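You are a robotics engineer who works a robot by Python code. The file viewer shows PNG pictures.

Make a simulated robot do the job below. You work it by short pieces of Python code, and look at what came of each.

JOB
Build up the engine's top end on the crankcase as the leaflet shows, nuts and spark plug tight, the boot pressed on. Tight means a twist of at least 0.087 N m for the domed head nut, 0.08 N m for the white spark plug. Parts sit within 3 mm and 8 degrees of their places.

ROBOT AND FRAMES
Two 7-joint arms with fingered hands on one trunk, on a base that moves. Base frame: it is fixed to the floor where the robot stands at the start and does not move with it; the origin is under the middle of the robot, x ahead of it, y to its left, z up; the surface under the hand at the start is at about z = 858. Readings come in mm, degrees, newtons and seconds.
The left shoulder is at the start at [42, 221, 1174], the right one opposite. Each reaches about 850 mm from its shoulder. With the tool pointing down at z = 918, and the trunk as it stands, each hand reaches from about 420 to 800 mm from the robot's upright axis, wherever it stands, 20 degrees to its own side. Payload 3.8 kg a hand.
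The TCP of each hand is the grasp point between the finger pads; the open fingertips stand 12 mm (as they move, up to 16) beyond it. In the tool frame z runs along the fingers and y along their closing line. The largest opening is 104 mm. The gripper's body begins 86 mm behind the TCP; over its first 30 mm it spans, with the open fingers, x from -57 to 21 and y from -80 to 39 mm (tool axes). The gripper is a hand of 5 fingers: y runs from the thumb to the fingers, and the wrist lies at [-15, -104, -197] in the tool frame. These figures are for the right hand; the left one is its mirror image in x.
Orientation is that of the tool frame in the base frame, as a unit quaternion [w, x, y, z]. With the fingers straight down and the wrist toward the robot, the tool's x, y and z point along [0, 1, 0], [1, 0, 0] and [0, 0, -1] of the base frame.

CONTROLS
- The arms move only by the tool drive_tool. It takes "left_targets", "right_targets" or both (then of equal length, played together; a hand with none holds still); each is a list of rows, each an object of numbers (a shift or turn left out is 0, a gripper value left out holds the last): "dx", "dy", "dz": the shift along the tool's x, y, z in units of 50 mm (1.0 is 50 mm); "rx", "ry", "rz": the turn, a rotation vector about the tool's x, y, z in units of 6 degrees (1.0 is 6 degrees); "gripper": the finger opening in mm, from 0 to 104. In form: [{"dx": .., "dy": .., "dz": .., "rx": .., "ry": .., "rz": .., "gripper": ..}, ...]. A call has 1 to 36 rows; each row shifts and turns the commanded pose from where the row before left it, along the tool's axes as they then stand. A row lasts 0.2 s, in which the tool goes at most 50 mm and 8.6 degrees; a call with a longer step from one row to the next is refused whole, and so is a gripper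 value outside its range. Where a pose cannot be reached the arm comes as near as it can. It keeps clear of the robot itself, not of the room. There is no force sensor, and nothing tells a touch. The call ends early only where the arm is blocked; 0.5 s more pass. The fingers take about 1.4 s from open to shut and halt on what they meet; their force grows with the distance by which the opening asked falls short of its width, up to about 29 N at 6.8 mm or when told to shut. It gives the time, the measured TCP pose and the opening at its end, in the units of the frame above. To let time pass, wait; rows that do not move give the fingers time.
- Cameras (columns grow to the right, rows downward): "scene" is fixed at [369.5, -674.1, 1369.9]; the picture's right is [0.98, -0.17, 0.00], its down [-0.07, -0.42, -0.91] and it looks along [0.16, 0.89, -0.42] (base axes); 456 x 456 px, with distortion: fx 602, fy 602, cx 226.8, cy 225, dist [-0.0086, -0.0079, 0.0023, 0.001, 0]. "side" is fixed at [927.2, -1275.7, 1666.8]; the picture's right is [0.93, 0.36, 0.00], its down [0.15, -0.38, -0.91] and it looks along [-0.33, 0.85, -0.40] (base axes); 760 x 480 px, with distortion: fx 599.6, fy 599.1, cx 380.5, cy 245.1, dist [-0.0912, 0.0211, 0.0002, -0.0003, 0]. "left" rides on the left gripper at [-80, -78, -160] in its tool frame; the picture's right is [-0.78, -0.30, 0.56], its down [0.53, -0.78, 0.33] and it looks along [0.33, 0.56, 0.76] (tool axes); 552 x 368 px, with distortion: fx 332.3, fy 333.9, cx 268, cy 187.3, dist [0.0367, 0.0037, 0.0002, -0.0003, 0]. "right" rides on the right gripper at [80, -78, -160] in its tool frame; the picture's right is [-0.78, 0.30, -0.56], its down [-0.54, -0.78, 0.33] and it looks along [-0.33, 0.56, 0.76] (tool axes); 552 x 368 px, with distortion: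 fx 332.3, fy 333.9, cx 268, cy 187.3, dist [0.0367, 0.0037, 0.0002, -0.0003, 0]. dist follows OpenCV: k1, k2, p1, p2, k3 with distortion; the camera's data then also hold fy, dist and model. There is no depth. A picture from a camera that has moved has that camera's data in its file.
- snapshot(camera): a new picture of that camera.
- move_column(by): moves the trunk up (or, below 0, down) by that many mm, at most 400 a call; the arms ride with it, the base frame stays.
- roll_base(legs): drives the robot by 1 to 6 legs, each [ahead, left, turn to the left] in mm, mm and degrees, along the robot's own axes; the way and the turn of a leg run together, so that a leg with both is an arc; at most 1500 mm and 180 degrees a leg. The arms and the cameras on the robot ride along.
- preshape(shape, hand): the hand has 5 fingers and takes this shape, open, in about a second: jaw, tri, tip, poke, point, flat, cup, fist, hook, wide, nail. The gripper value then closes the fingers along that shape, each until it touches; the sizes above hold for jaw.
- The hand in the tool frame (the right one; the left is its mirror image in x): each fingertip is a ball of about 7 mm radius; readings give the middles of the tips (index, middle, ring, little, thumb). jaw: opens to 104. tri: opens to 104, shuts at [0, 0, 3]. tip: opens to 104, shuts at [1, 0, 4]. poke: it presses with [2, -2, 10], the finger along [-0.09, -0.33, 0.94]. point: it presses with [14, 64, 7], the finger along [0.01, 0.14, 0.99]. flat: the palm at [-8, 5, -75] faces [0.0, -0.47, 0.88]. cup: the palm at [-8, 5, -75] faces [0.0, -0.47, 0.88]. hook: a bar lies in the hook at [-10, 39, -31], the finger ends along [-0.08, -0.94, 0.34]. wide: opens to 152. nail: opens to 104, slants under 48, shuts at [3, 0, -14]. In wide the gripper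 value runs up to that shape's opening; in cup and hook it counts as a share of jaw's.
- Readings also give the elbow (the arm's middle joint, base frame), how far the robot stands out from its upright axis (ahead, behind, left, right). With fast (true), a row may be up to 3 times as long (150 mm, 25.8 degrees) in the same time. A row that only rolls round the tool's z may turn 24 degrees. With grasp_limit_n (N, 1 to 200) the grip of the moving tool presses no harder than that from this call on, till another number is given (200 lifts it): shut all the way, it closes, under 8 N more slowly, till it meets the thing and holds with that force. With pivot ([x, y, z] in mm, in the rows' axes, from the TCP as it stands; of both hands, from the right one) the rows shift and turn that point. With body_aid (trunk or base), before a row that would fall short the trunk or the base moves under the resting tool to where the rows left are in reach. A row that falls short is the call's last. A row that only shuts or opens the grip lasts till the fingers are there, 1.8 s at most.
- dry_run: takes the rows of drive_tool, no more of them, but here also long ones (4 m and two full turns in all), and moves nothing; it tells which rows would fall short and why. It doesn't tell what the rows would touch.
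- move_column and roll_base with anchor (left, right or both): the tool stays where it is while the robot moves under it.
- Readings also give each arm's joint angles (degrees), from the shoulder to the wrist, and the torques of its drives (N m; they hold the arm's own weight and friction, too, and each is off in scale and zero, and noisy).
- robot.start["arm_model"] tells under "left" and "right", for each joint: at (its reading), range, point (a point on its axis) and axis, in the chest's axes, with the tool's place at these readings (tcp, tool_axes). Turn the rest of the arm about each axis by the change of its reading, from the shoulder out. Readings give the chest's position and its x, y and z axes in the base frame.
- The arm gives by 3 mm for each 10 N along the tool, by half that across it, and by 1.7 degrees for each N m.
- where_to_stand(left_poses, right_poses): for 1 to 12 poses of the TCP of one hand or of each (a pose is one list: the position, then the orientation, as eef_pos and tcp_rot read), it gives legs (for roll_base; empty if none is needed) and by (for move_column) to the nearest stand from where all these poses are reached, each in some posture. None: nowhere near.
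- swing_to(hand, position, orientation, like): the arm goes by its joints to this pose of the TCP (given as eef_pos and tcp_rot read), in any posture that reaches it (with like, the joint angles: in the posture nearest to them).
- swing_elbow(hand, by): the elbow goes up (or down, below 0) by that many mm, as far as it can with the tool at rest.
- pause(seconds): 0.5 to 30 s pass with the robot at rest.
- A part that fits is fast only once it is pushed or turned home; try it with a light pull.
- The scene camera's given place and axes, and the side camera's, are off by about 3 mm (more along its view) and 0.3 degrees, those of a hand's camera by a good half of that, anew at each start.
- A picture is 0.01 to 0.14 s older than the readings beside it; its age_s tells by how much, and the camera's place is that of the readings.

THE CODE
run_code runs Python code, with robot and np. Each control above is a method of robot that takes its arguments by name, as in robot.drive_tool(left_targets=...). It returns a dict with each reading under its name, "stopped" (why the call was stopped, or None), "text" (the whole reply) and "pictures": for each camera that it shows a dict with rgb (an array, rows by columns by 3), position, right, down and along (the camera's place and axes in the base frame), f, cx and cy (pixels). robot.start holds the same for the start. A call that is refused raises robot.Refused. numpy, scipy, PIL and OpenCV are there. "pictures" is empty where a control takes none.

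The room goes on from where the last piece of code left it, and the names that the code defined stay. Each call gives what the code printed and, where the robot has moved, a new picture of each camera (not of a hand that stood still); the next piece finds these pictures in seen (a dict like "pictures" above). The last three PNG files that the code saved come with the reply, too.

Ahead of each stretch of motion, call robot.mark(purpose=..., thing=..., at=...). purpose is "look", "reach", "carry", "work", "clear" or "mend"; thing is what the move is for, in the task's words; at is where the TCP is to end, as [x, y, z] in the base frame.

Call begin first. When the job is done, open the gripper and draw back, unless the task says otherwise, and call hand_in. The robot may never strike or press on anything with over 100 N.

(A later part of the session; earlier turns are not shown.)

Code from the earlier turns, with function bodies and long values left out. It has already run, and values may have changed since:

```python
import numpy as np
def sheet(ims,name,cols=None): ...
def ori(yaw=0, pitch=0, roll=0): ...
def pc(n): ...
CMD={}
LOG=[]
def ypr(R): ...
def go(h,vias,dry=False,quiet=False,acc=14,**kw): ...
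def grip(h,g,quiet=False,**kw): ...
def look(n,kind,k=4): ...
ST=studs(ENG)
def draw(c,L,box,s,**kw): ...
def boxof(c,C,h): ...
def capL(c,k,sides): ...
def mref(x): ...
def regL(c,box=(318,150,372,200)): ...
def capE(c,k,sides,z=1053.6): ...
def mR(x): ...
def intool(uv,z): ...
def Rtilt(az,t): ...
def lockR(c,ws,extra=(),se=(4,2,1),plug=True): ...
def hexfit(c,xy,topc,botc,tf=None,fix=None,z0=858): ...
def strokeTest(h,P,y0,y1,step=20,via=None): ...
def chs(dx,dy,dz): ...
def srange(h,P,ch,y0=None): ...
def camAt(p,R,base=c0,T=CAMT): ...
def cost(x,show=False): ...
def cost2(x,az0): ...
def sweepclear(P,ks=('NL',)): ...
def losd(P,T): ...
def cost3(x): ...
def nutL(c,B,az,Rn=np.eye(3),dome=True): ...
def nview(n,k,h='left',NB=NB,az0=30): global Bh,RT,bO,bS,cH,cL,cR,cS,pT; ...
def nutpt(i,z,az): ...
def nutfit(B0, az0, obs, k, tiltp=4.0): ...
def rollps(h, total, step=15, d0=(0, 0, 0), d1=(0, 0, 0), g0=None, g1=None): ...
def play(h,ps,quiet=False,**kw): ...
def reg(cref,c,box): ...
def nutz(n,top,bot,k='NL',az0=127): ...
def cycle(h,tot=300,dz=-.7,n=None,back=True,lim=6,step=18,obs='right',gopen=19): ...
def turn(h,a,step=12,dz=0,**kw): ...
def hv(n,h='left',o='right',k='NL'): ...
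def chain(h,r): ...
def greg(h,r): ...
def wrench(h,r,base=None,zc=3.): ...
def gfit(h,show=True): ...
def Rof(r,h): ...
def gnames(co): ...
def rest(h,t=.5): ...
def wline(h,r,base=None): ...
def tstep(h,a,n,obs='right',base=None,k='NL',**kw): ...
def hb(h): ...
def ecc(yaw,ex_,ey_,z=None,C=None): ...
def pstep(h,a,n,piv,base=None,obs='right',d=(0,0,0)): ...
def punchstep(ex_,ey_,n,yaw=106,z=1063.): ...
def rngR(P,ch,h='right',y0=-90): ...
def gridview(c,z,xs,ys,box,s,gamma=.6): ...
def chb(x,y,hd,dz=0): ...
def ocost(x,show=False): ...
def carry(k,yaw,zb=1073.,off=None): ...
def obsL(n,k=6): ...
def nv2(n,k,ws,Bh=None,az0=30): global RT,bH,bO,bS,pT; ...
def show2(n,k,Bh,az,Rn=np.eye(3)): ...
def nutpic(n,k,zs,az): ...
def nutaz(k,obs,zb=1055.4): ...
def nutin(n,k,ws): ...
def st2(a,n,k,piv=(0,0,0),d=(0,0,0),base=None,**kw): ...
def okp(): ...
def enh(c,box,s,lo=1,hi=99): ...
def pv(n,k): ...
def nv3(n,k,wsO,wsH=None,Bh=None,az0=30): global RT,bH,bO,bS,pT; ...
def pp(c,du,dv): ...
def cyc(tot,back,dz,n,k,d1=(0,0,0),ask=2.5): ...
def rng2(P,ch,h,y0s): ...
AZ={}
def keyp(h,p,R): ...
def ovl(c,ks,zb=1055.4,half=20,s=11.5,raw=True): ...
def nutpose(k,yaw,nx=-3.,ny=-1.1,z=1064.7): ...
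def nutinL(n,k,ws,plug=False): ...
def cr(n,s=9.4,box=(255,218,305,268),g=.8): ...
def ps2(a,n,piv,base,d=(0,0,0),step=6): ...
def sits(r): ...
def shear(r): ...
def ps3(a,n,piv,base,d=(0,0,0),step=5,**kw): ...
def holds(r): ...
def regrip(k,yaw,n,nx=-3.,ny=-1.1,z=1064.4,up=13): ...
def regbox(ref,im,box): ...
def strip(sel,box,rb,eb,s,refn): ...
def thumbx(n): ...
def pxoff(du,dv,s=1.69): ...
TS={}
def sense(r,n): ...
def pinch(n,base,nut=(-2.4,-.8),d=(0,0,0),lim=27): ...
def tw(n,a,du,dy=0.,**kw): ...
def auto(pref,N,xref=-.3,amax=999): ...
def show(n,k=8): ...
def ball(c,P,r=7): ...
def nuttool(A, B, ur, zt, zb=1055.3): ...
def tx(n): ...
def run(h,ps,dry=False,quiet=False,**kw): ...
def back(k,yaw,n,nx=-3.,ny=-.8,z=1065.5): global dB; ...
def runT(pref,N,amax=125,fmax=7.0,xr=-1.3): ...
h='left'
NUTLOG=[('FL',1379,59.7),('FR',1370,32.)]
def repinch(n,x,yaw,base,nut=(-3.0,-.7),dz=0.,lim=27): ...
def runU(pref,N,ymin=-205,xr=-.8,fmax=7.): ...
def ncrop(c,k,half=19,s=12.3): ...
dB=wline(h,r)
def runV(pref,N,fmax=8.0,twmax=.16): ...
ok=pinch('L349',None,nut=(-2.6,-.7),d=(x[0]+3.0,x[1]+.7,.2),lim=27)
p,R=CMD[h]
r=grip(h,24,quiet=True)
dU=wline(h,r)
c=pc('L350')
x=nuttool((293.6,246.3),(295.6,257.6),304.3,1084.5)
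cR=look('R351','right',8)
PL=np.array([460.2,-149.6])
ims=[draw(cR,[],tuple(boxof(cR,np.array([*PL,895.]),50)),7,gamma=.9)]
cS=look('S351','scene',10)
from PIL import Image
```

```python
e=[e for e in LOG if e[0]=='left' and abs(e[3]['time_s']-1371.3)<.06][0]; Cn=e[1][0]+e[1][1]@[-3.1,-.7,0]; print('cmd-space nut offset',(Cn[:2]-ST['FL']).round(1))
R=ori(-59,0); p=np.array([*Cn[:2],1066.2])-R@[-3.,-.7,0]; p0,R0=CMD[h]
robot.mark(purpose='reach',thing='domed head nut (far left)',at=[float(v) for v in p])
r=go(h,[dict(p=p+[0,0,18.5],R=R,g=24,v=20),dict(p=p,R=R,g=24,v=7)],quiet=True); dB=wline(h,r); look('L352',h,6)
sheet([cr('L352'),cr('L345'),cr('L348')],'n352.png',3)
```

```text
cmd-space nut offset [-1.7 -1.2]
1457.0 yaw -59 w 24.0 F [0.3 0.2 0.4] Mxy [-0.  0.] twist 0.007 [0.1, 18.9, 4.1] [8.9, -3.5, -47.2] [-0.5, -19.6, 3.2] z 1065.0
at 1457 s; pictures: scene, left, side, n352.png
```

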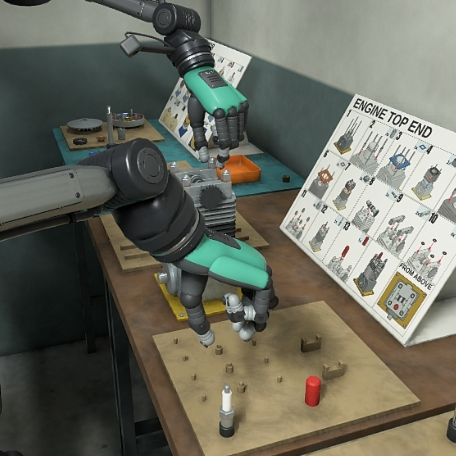

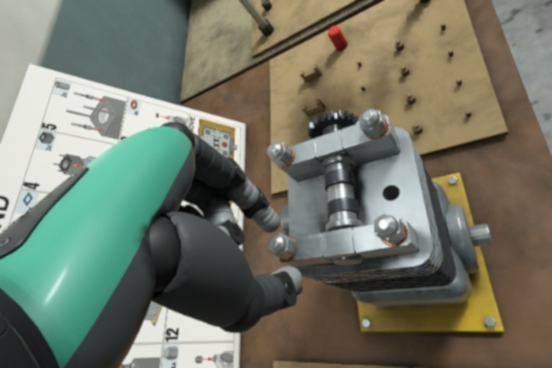

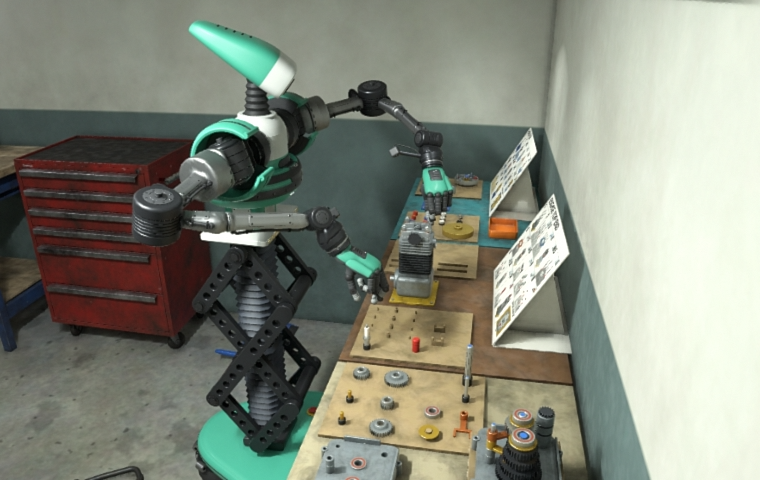

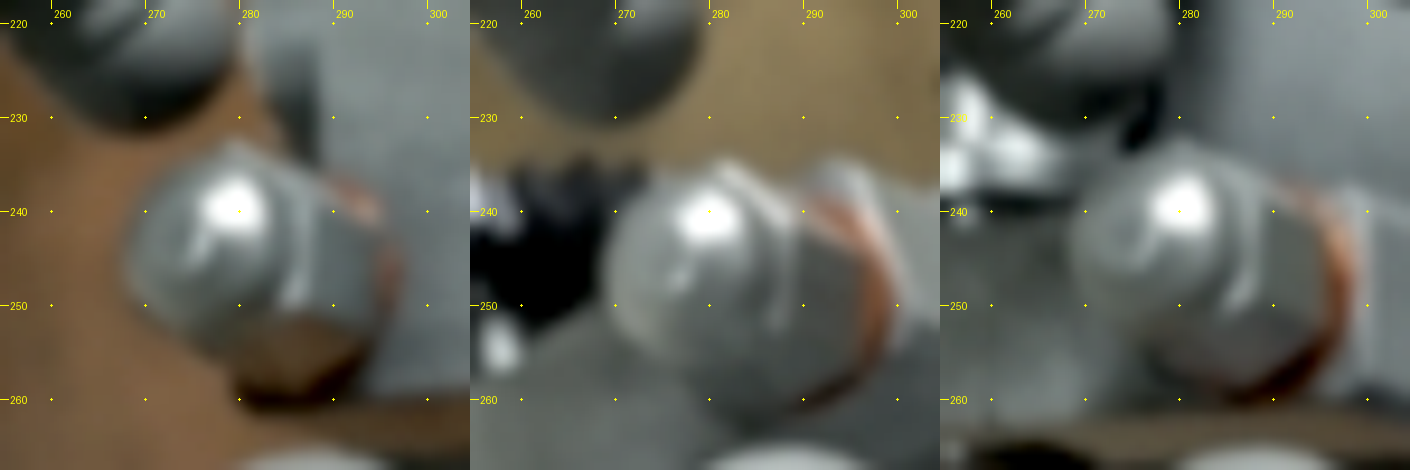

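```python
x=nuttool((287.7,237.5),(287,251),297.7,1065.6)
robot.mark(purpose='work',thing='domed head nut (far left): tighten',at=[float(v) for v in CMD[h][0]])
ok=pinch('L353',None,nut=(-2.6,-.7),d=(x[0]+3.0,x[1]+.7,-.2),lim=27)
def dyf(): return float(np.clip(-.3*(TS['F'][1]+.5),-.7,.7))-.1
if ok and TS['t'][0][1]>8.3:
    for j,(a,du) in enumerate([(8,1.4),(5,1.3),(4,1.0)]):
        if not TS['ok'] or TS['xt']<-4 or TS['F'][0]<-7 or TS['t'][0][1]<7.6: break
        tw('L353'+'abc'[j],a,du,dyf())
show('353')
```

```text
nut [-3.2 -0.5] lag -26.7 res [-0.   0.7 -0.1 -0.7  0.2]
L353 t1458.7 yaw -59 u 0.0 | xt -0.3 F [-0.5 -0.5 -0.6] tw -0.005 w 6.4 i [-0.9, 9.9, 3.6] th [0.1, -9.7, 3.3]
L353a t1459.6 yaw -67 u 1.4 | xt -1.7 F [-3.7 -1.6 -0.3] tw 0.066 w 6.1 i [-0.3, 10.7, 3.7] th [-1.2, -10.0, 3.6]
L353b t1460.3 yaw -72 u 2.7 | xt -2.8 F [-4.1 -0.4 -1.6] tw 0.116 w 6.1 i [-0.3, 10.7, 3.7] th [-2.4, -10.7, 3.0]
L353c t1460.9 yaw -76 u 3.7 | xt -3.3 F [-5.3 -0.3 -1.8] tw 0.149 w 6.1 i [-0.3, 10.7, 3.7] th [-2.4, -10.7, 3.0]
at 1461 s; pictures: scene, left, side, n353.png
```

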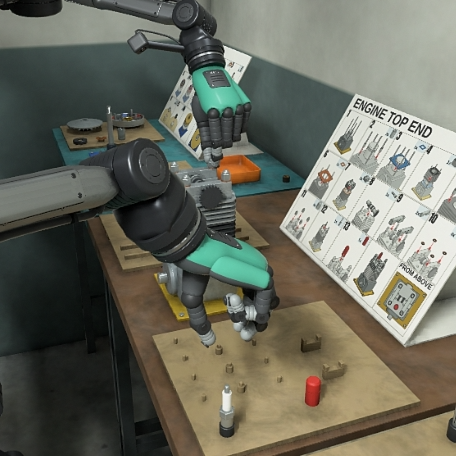

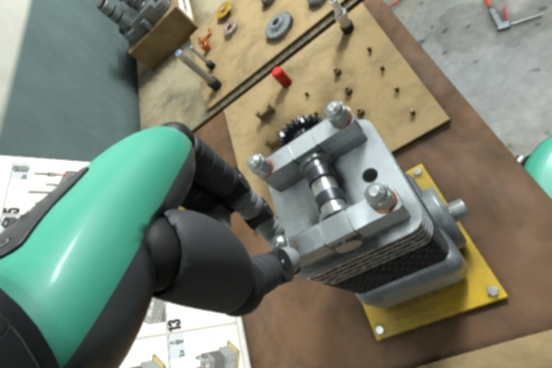

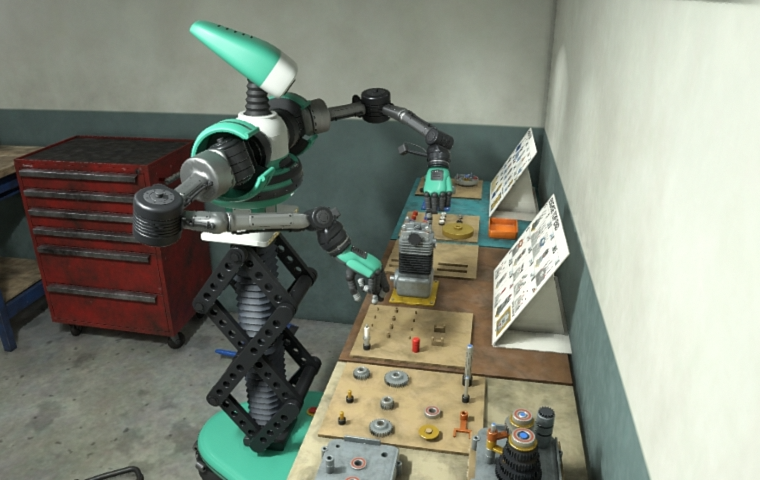

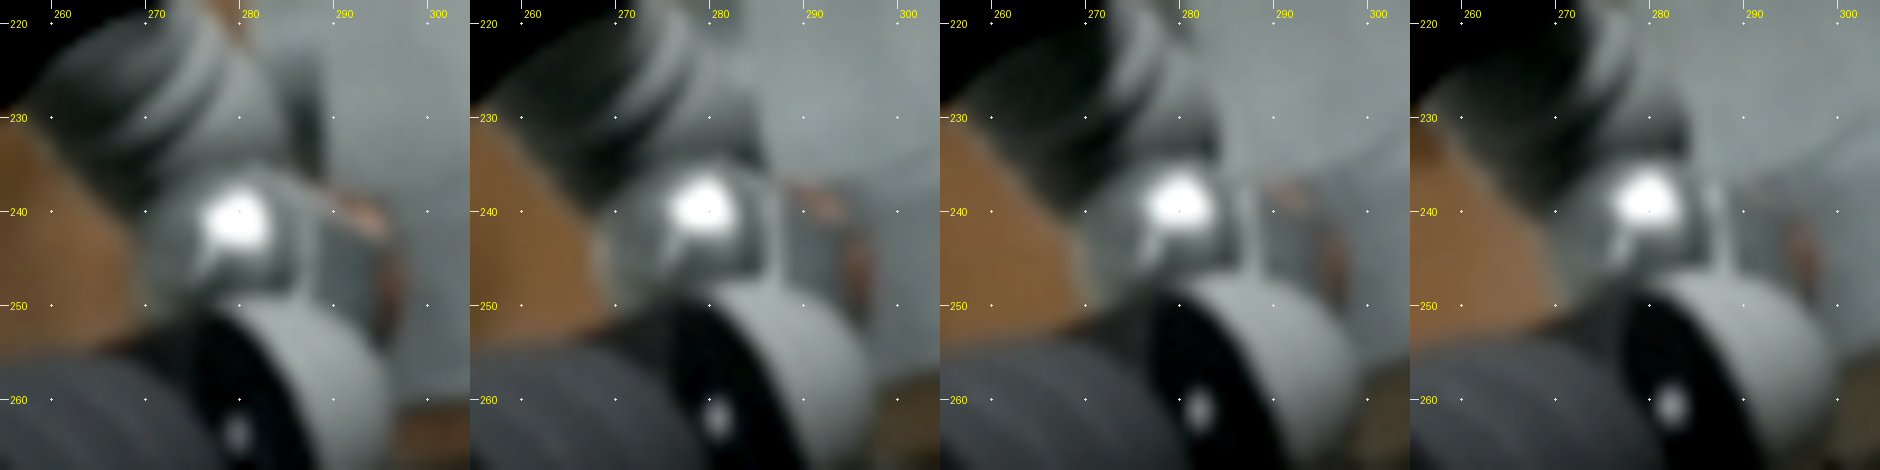

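```python
tw('L354a',1,1.0,dyf())
n0=len(LOG)
r=grip(h,24,quiet=True); dU=wline(h,r); c=look('L354b',h,6)
for e in LOG[n0-3:n0]:
    if e[0]==h: wline(h,e[3],(dU+dB)/2)
e=[e for e in LOG if e[0]=='left' and abs(e[3]['time_s']-1458.7)<.06][0]; Cn=e[1][0]+e[1][1]@[-3.0,-.7,0]; print('cmd-space nut offset',(Cn[:2]-ST['FL']).round(1))
R=ori(-95,0); p=np.array([*(Cn[:2]-ST['FL']+ST['FR']),1066.3])-R@[-3.,-.7,0]; p0,R0=CMD[h]
robot.mark(purpose='reach',thing='domed head nut (far right)',at=[float(v) for v in p])
r=go(h,[dict(p=p0+[0,0,19],R=R0,g=24,v=10),dict(p=p+[0,0,19],R=R,g=24,v=20),dict(p=p,R=R,g=24,v=7)],quiet=True); dB=wline(h,r); look('L354',h,6)
sheet([cr('L354'),cr('L345'),cr('L354a'),cr('L354b')],'n354.png',4)
```

```text
L354a t1461.7 yaw -77 u 4.7 | xt -3.0 F [-6.5 -0.8 -0.8] tw 0.174 w 6.1 i [-0.3, 10.7, 3.7] th [-2.4, -10.7, 3.0]
1463.3 yaw -77 w 24.3 F [-0.   0.3  0.3] Mxy [ 0. -0.] twist -0.007 [-0.1, 19.5, 3.4] [8.5, -2.5, -50.2] [0.0, -19.7, 2.6] z 1065.9
1460.3 yaw -71 w 6.1 F [-4.2 -0.6 -1.9] Mxy [-0.   -0.01] twist 0.117 [-0.3, 10.7, 3.7] [8.7, -1.6, -59.6] [-2.4, -10.7, 3.0] z 1066.1
1460.9 yaw -76 w 6.1 F [-5.4 -0.5 -2.1] Mxy [-0.   -0.01] twist 0.151 [-0.3, 10.7, 3.7] [8.7, -1.6, -59.6] [-2.4, -10.7, 3.0] z 1066.6
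1461.7 yaw -76 w 6.1 F [-6.6 -1.  -1.2] Mxy [-0.01 -0.01] twist 0.175 [-0.3, 10.7, 3.7] [8.7, -1.6, -59.6] [-2.4, -10.7, 3.0] z 1066.4
cmd-space nut offset [-1.7 -1.4]
1465.4 yaw -95 w 24.3 F [ 0.3  0.2 -0.1] Mxy [ 0. -0.] twist 0.003 [-0.1, 19.5, 3.4] [9.1, -2.6, -47.9] [0.0, -19.7, 2.6] z 1066.2
at 1465 s; pictures: scene, left, side, n354.png
```

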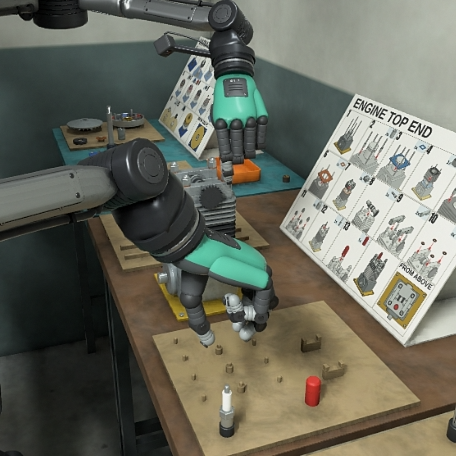

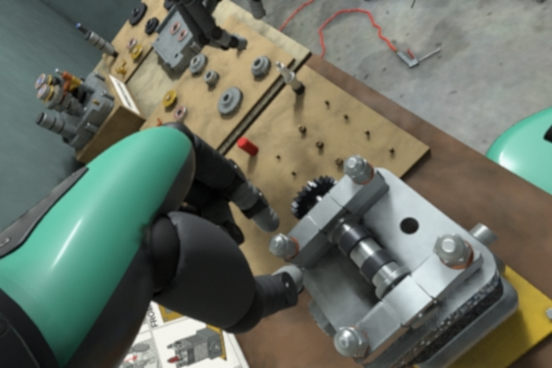

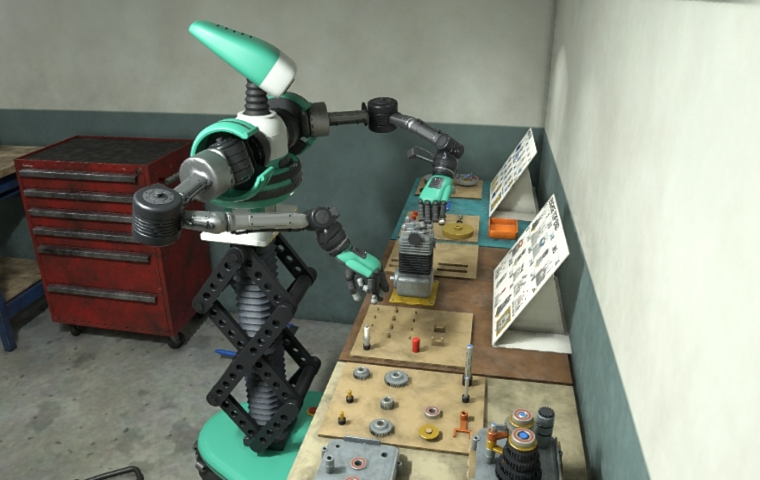

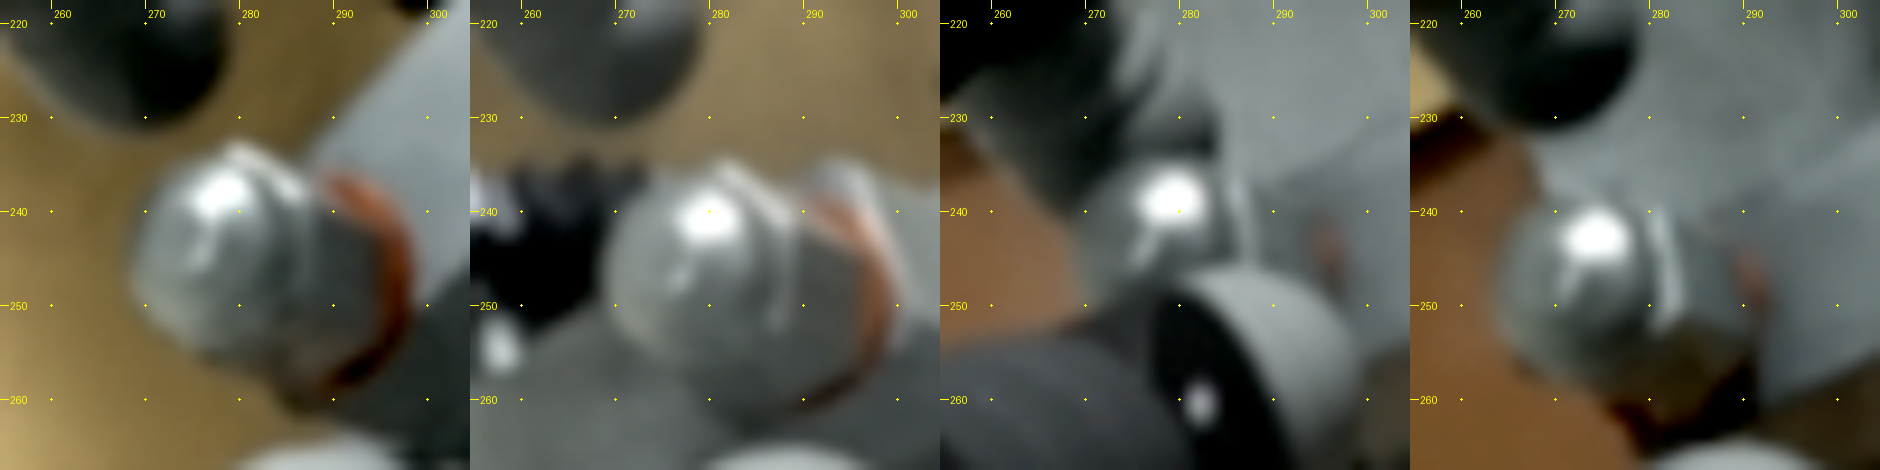

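```python
x=nuttool((288,237.5),(287.2,251),298.5,1066.1)
robot.mark(purpose='work',thing='domed head nut (far right): tighten',at=[float(v) for v in CMD[h][0]])
ok=pinch('L355',None,nut=(-2.6,-.7),d=(x[0]+3.0,x[1]+.7,0),lim=27)
if ok and TS['t'][0][1]>8.3:
    for j,(a,du) in enumerate([(8,1.4),(5,1.3),(4,1.0),(1,1.0)]):
        if not TS['ok'] or TS['xt']<-4 or TS['F'][0]<-6.8 or TS['t'][0][1]<7.6: break
        tw('L355'+'abcd'[j],a,du,dyf())
show('355')
```

```text
nut [-3.2 -0.3] lag -27.5 res [ 0.2  0.7  0.1 -0.7 -0.2]
L355 t1466.9 yaw -95 u 0.0 | xt 0.8 F [-0.3  0.5 -0.7] tw 0.019 w 10.5 i [-0.7, 10.1, 3.8] th [0.1, -10.1, 1.3]
L355a t1467.9 yaw -103 u 1.4 | xt -0.9 F [-3.6 -0.6 -0.3] tw 0.067 w 7.8 i [-0.7, 10.1, 3.8] th [-1.8, -9.2, 2.3]
L355b t1468.8 yaw -108 u 2.7 | xt -1.9 F [-5.5 -0.6 -1.8] tw 0.117 w 7.8 i [-0.3, 10.6, 4.5] th [-2.0, -9.5, 1.9]
L355c t1469.6 yaw -112 u 3.7 | xt -2.2 F [-5.5  0.  -1.6] tw 0.109 w 8.2 i [-0.6, 11.3, 2.3] th [-2.0, -9.5, 1.9]
L355d t1470.2 yaw -113 u 4.7 | xt -1.4 F [-7.4  0.1 -1.9] tw 0.124 w 8.1 i [-0.9, 11.4, 3.9] th [-2.0, -9.5, 1.9]
at 1470 s; pictures: scene, left, side, n355.png
```

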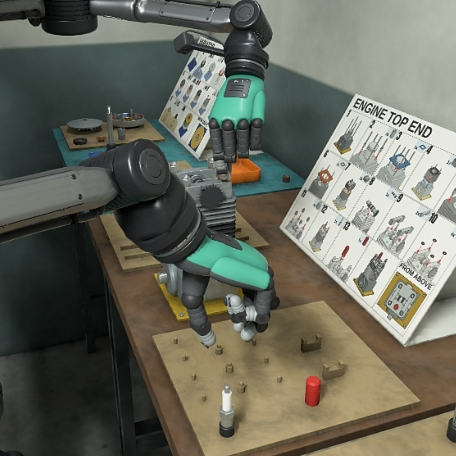

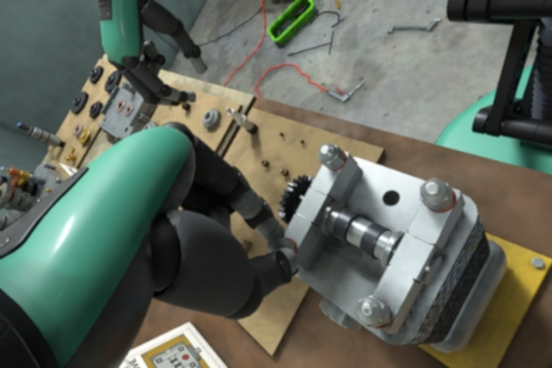

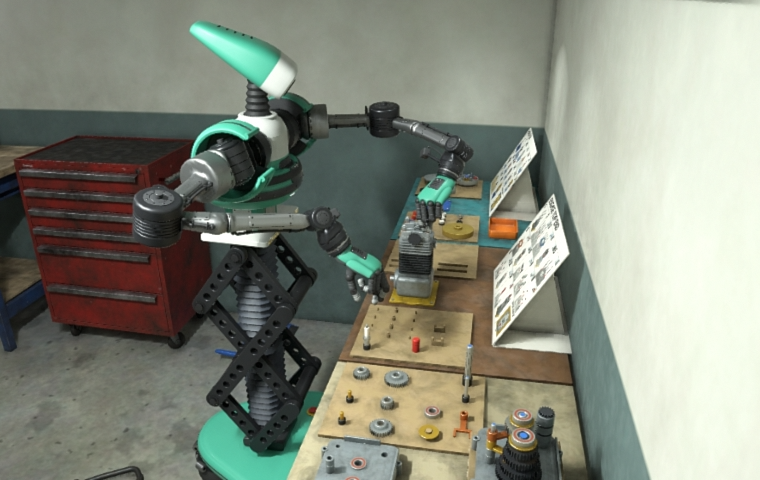

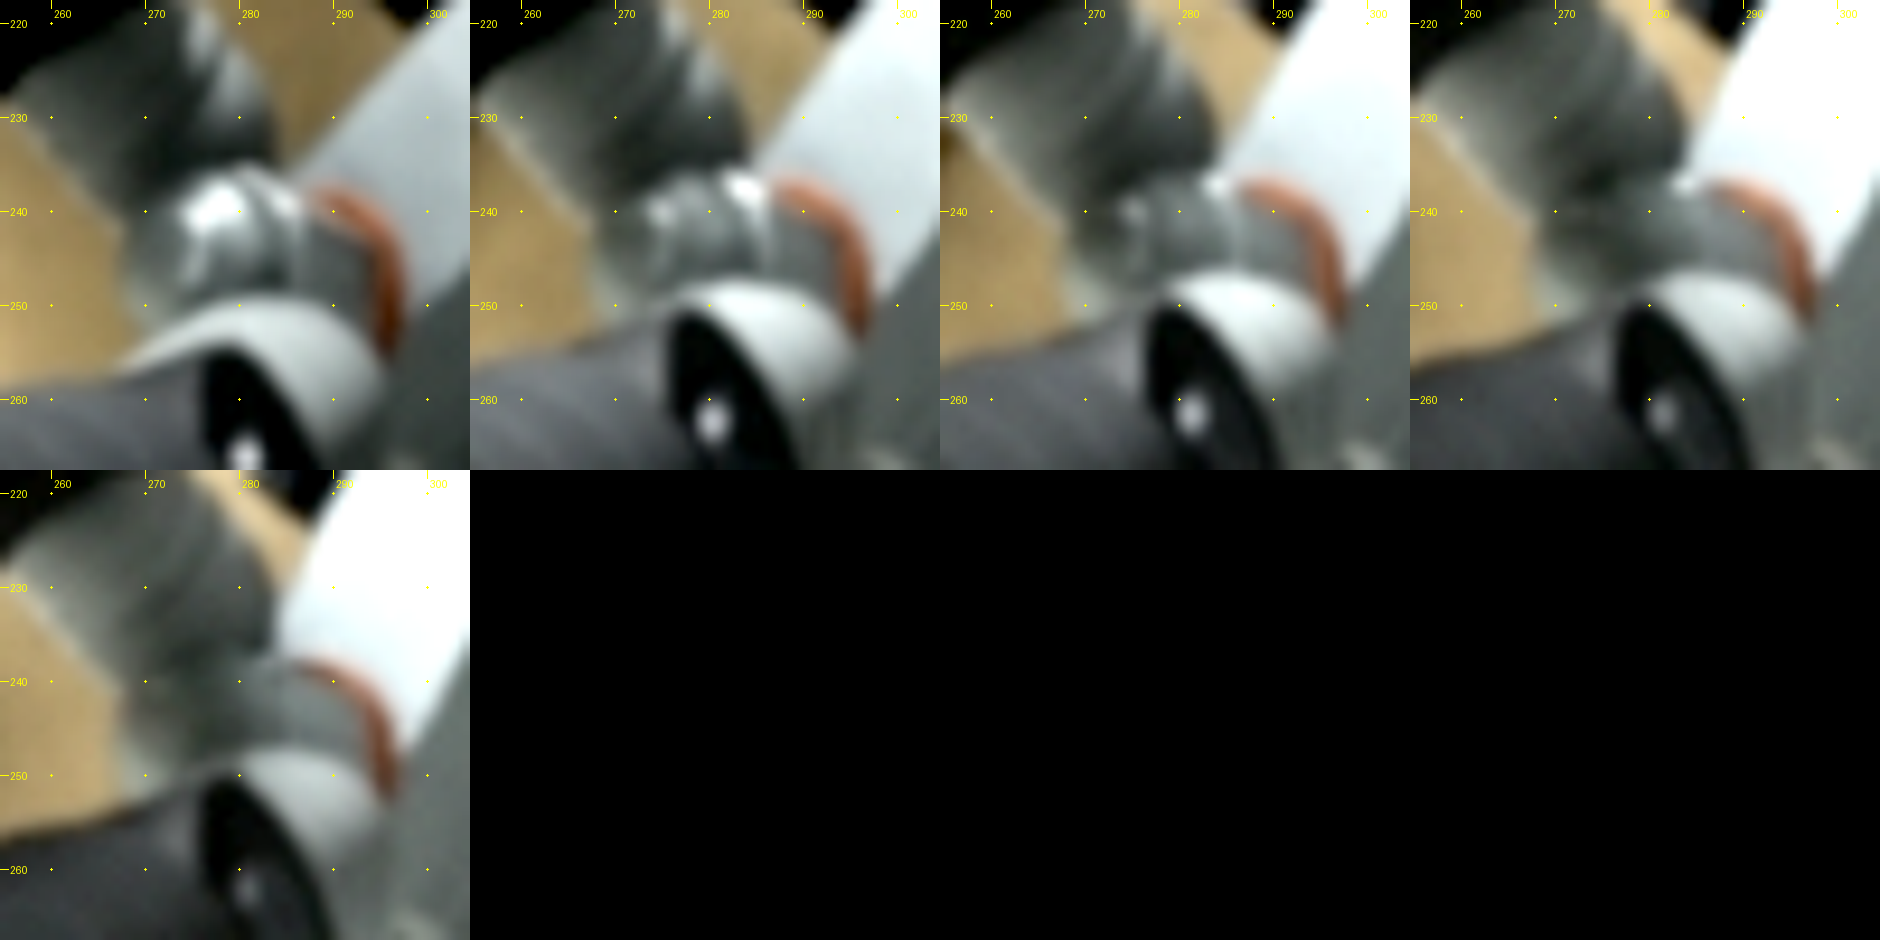

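```python
for j in range(3):
    if not TS['ok'] or TS['xt']<-2.8 or TS['F'][0]<-8.6 or TS['t'][0][1]<7.6 or (j and TS['tw']>.16): break
    tw('L356'+'abcd'[j],4,0. if TS['F'][0]<-6.8 else .4,dyf())
show('356',4)
```

```text
L356a t1470.8 yaw -117 u 4.7 | xt -1.4 F [-7.5  1.  -2.2] tw 0.120 w 8.1 i [-0.6, 11.3, 3.0] th [-2.0, -9.5, 1.9]
L356b t1471.8 yaw -121 u 4.7 | xt 1.9 F [15.4  0.6  5.6] tw -0.067 w 7.3 i [-2.9, 2.4, 0.3] th [1.1, -4.8, 0.3]
at 1472 s; pictures: scene, left, side, n356.png
```

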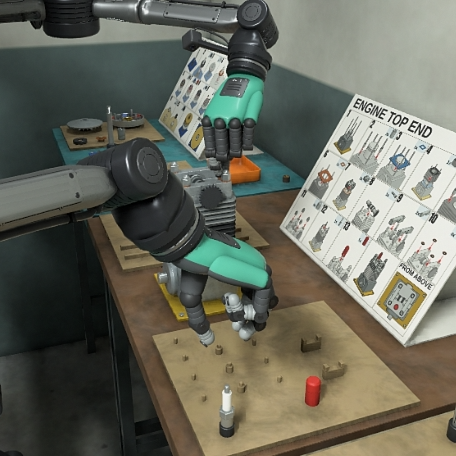

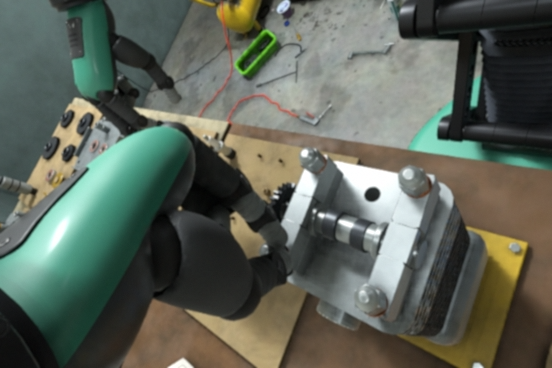

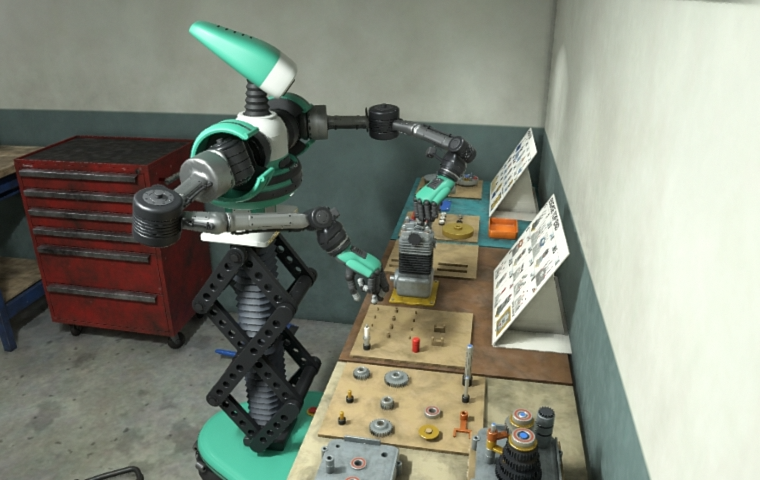

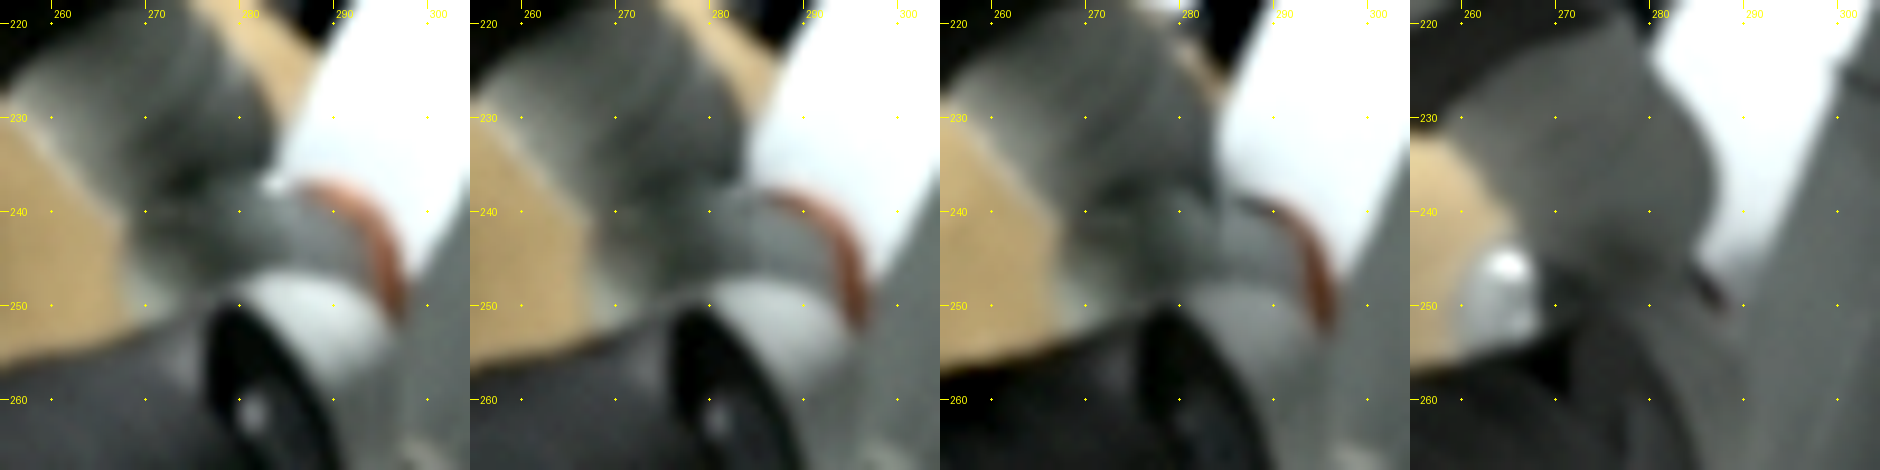

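```python
n0=len(LOG)
r=grip(h,24,quiet=True); dU=wline(h,r); c=look('L357',h,6)
for e in LOG[n0-6:n0-1]:
    if e[0]==h: wline(h,e[3],(dU+dB)/2)
sheet([cr('L357'),cr('L354'),cr('L354b')],'n357.png',4)
```

```text
1473.2 yaw -121 w 18.8 F [ 5.6  9.6 10.3] Mxy [-0.01  0.  ] twist -0.062 [-1.6, 4.5, -0.2] [8.8, -3.1, -47.4] [0.2, -19.8, 3.3] z 1074.0
1467.9 yaw -102 w 7.8 F [-5.8 -6.3 -5.2] Mxy [ 0.01 -0.  ] twist 0.055 [-0.7, 10.1, 3.8] [7.7, -2.8, -57.3] [-1.8, -9.2, 2.3] z 1065.8
1468.8 yaw -107 w 7.8 F [-8.  -6.  -6.8] Mxy [0.01 0.  ] twist 0.12 [-0.3, 10.6, 4.5] [7.6, -1.3, -59.7] [-2.0, -9.5, 1.9] z 1066.1
1469.6 yaw -112 w 8.2 F [-8.1 -5.3 -6.6] Mxy [ 0.01 -0.  ] twist 0.122 [-0.6, 11.3, 2.3] [7.6, -1.3, -59.7] [-2.0, -9.5, 1.9] z 1066.0
1470.2 yaw -112 w 8.1 F [-10.1  -5.1  -7. ] Mxy [ 0.01 -0.  ] twist 0.138 [-0.9, 11.4, 3.9] [7.6, -1.3, -59.7] [-2.0, -9.5, 1.9] z 1066.1
1470.8 yaw -116 w 8.1 F [-10.3  -4.1  -7.3] Mxy [ 0. -0.] twist 0.143 [-0.6, 11.3, 3.0] [7.6, -1.3, -59.7] [-2.0, -9.5, 1.9] z 1067.5
at 1473 s; pictures: scene, left, side, n357.png
```

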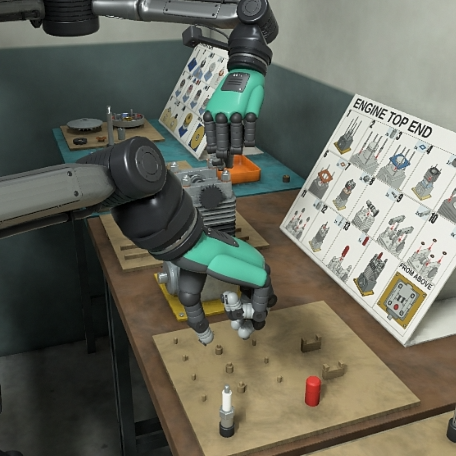

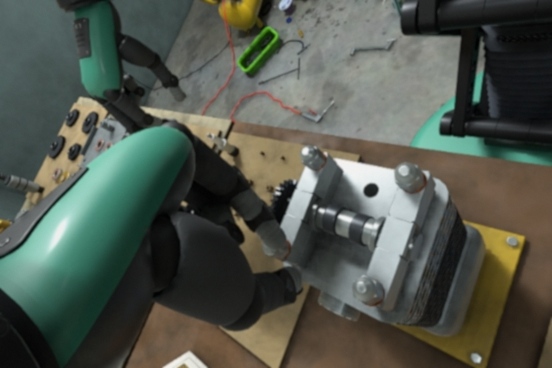

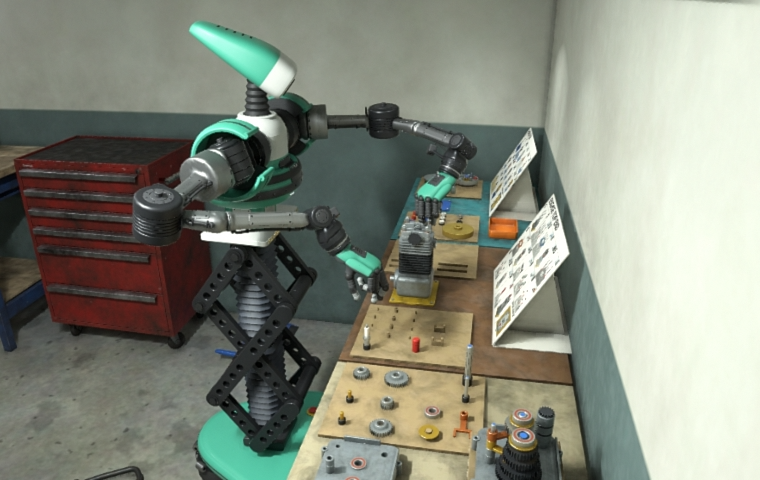

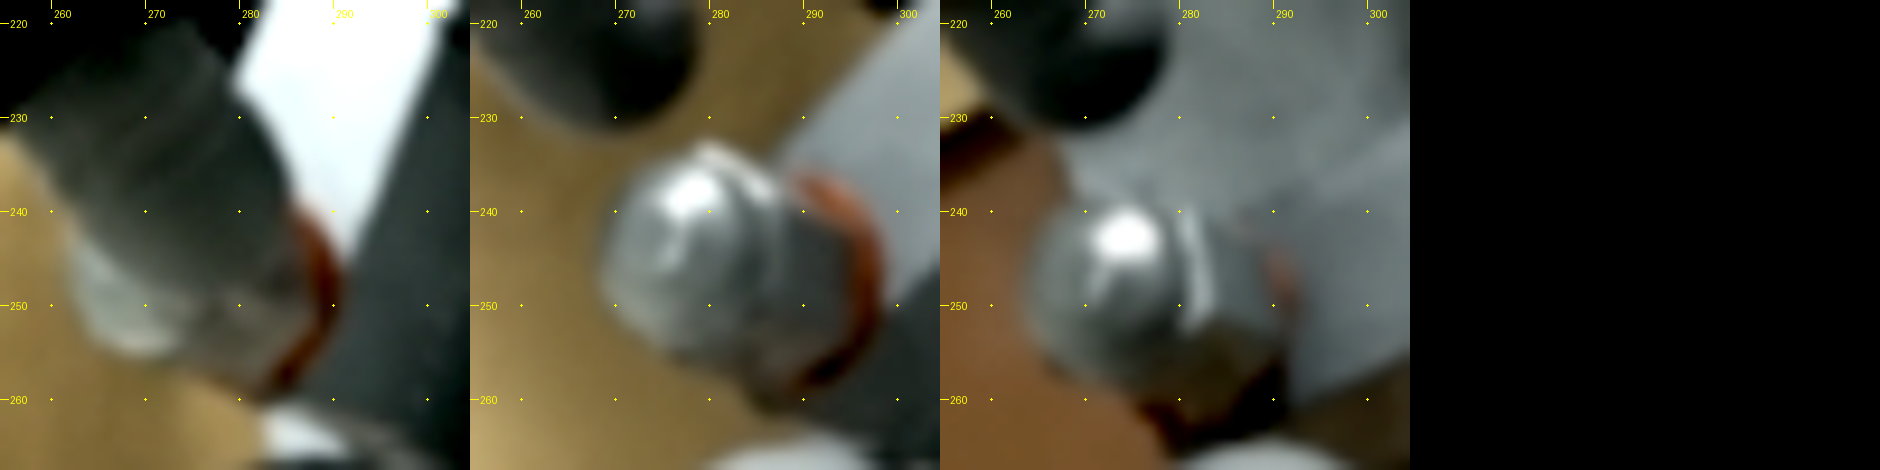

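```python
robot.mark(purpose='mend',thing='domed head nut (far right): free the finger',at=[float(v) for v in CMD[h][0]+[0,0,19]])
p,R=CMD[h]
r=play(h,[(p+[0,0,7],R,24),(p+[0,0,14],R,24),(p+[0,0,19],R,24)],quiet=True); dU=wline(h,r); c=look('L358',h,6)
for e in LOG[n0-6:n0-1]:
    if e[0]==h: wline(h,e[3],(dU+dB)/2)
sheet([ncrop(c,k) for k in('FR','FL','NL','NR')],'n358.png',4)
```

```text
1474.3 yaw -121 w 24.1 F [0.2 0.3 0.2] Mxy [-0. -0.] twist 0.007 [0.1, 20.9, 3.6] [8.8, -3.1, -47.4] [0.2, -19.8, 3.3] z 1086.3
1467.9 yaw -102 w 7.8 F [-3.8 -0.8 -0.4] Mxy [ 0. -0.] twist 0.062 [-0.7, 10.1, 3.8] [7.7, -2.8, -57.3] [-1.8, -9.2, 2.3] z 1065.8
1468.8 yaw -107 w 7.8 F [-5.8 -0.8 -1.8] Mxy [-0.  0.] twist 0.112 [-0.3, 10.6, 4.5] [7.6, -1.3, -59.7] [-2.0, -9.5, 1.9] z 1066.1
1469.6 yaw -112 w 8.2 F [-5.7 -0.2 -1.7] Mxy [-0.  0.] twist 0.105 [-0.6, 11.3, 2.3] [7.6, -1.3, -59.7] [-2.0, -9.5, 1.9] z 1066.0
1470.2 yaw -112 w 8.1 F [-7.7 -0.1 -2. ] Mxy [-0. -0.] twist 0.119 [-0.9, 11.4, 3.9] [7.6, -1.3, -59.7] [-2.0, -9.5, 1.9] z 1066.1
1470.8 yaw -116 w 8.1 F [-7.8  0.8 -2.3] Mxy [-0.  0.] twist 0.116 [-0.6, 11.3, 3.0] [7.6, -1.3, -59.7] [-2.0, -9.5, 1.9] z 1067.5
at 1474 s; pictures: scene, left, side, n358.png
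```

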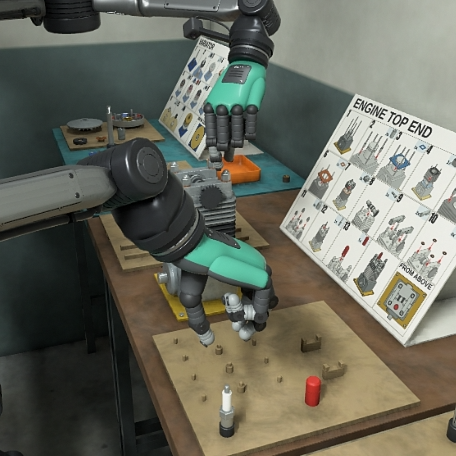

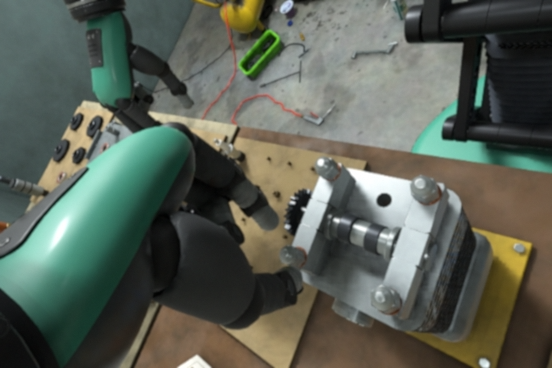

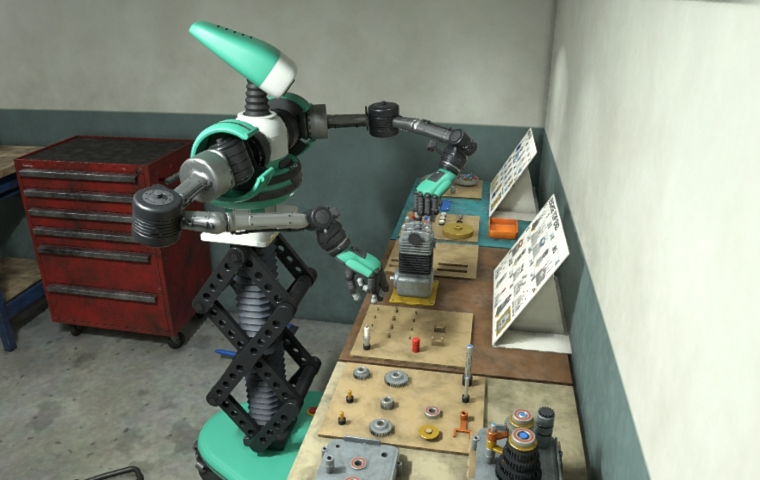

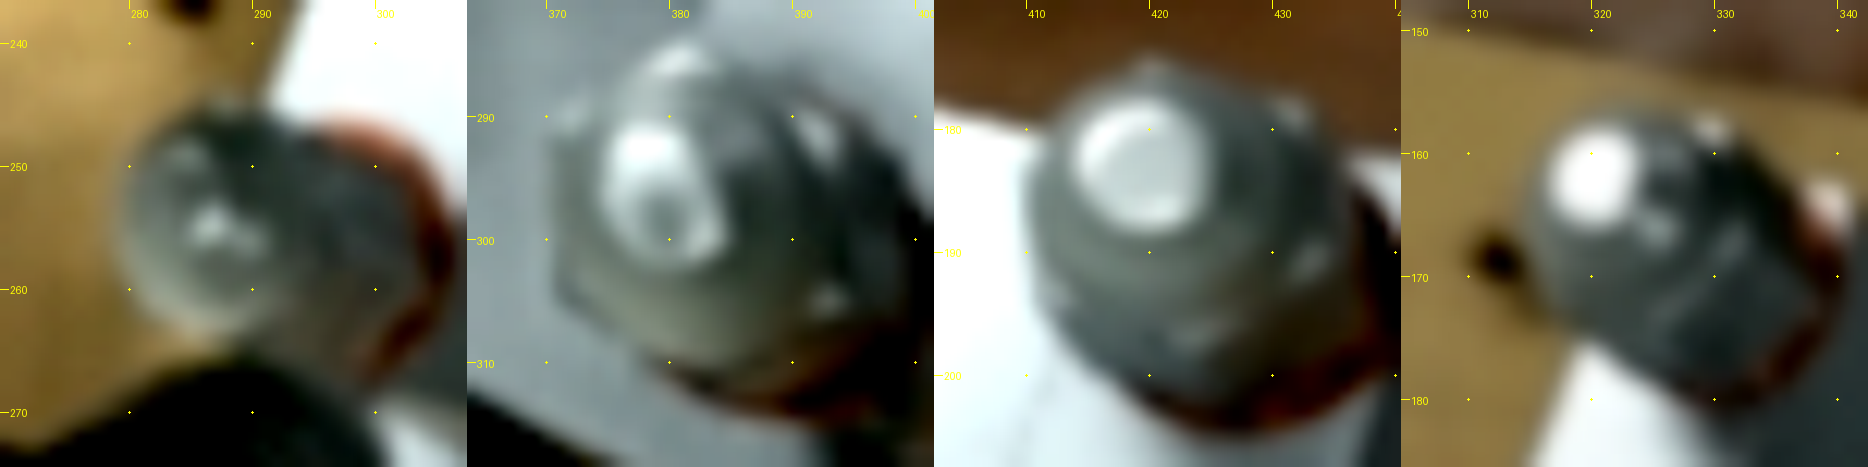

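```python
c=pc('L358')
for k,pts in dict(FR=[(287.8,244.3),(295.3,246.8),(296.6,257.8)],FL=[(381.5,284),(393.5,290.5),(394.5,305),(370.7,304.5),(371,289.5)],NL=[(420.5,174),(432.8,178.3),(434.5,191),(423.5,198.5),(411,193.5),(409.7,181.5)],NR=[(330.3,157.5),(332.5,167),(326.3,175)]).items():
    print(k,end=' '); NUTLOG.append((k,1474,nutaz(k,[(c,pts)]))); AZ[k]=NUTLOG[-1][2]
print([(a,b,round(float(c_),1)) for a,b,c_ in NUTLOG])
sheet(ovl(c,['FR'],half=16,s=20),'n358b.png',2)
```

```text
FR flat normal 13.3 shift [ 1.4 -1.3] res [-0.7 -0.4  0.4  0.3  0.3  0.2]
FL flat normal 3.4 shift [ 0.8 -2.2] res [-0.1 -0.6  0.3  0.2  0.4  0.4  0.1 -0.4 -0.8  0.5]
NL flat normal 3.5 shift [ 0.6 -1. ] res [ 0.1  0.2  0.7 -0.   0.5 -0.5 -0.4 -0.2 -0.6  0.2 -0.4  0.4]
NR flat normal 19.3 shift [0.9 0.2] res [-0.1  0.4  0.4 -0.4 -0.4 -0.1]
[('FL', 1379, 59.7), ('FR', 1370, 32.0), ('FR', 1386, 27.0), ('NL', 1418, 5.6), ('FL', 1418, 2.4), ('FR', 1418, 23.9), ('NL', 1455, 1.7), ('NR', 1455, 11.9), ('FR', 1474, 13.3), ('FL', 1474, 3.4), ('NL', 1474, 3.5), ('NR', 1474, 19.3)]
at 1474 s; pictures: n358b.png
```

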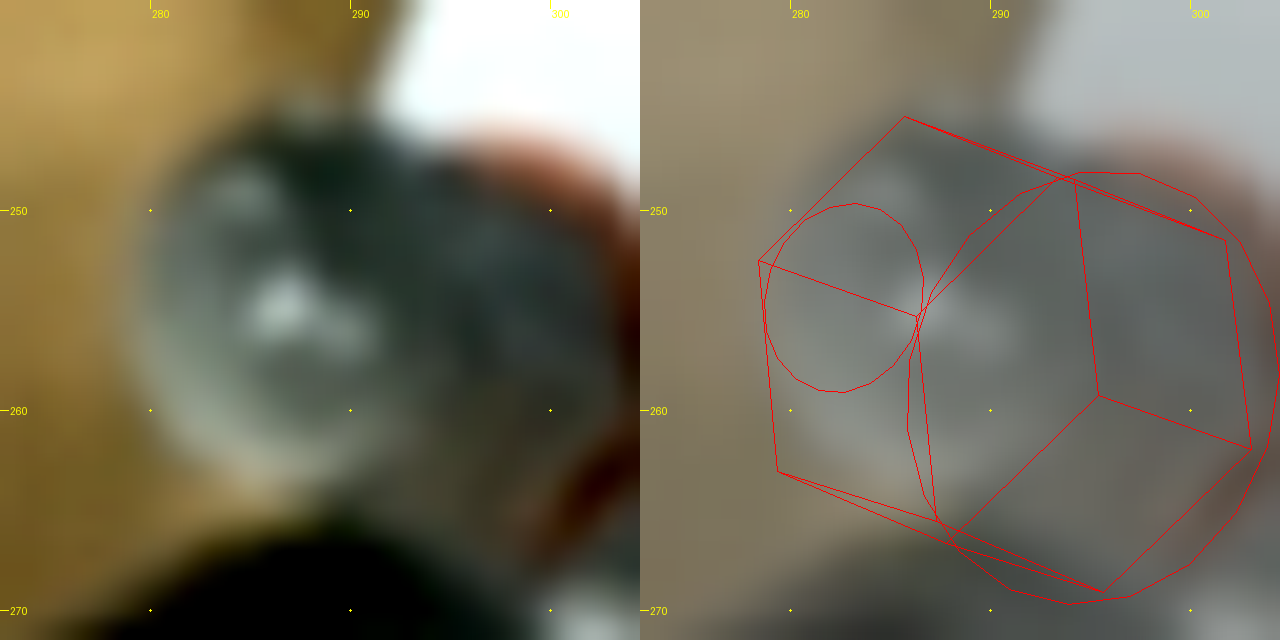

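```python
e=[e for e in LOG if e[0]=='left' and abs(e[3]['time_s']-1466.9)<.06][0]; Cn=e[1][0]+e[1][1]@[-3.0,-.7,0]; print('cmd-space nut offset',(Cn[:2]-ST['FR']).round(1))
R=ori(-47,0); p=np.array([*Cn[:2],1066.1])-R@[-3.,-.7,0]; p0,R0=CMD[h]
robot.mark(purpose='reach',thing='domed head nut (far right)',at=[float(v) for v in p])
ps=rollps(h,-(-47-ypr(R0)[0]),22,d1=(p-p0)*[1,1,0]); ps+=[(p+[0,0,z],R,24) for z in(12,5,1.5,0)]
r=play(h,ps,quiet=True); dB=wline(h,r); look('L359',h,6)
sheet([cr('L359'),cr('L352'),cr('L348')],'n359.png',4)
```

```text
cmd-space nut offset [-2.  -1.8]
1476.8 yaw -47 w 22.4 F [0.3 0.6 0.6] Mxy [-0.  0.] twist -0.029 [0.1, 19.1, 3.7] [8.8, -3.1, -47.4] [0.2, -19.8, 3.3] z 1067.1
at 1477 s; pictures: scene, left, side, n359.png
```

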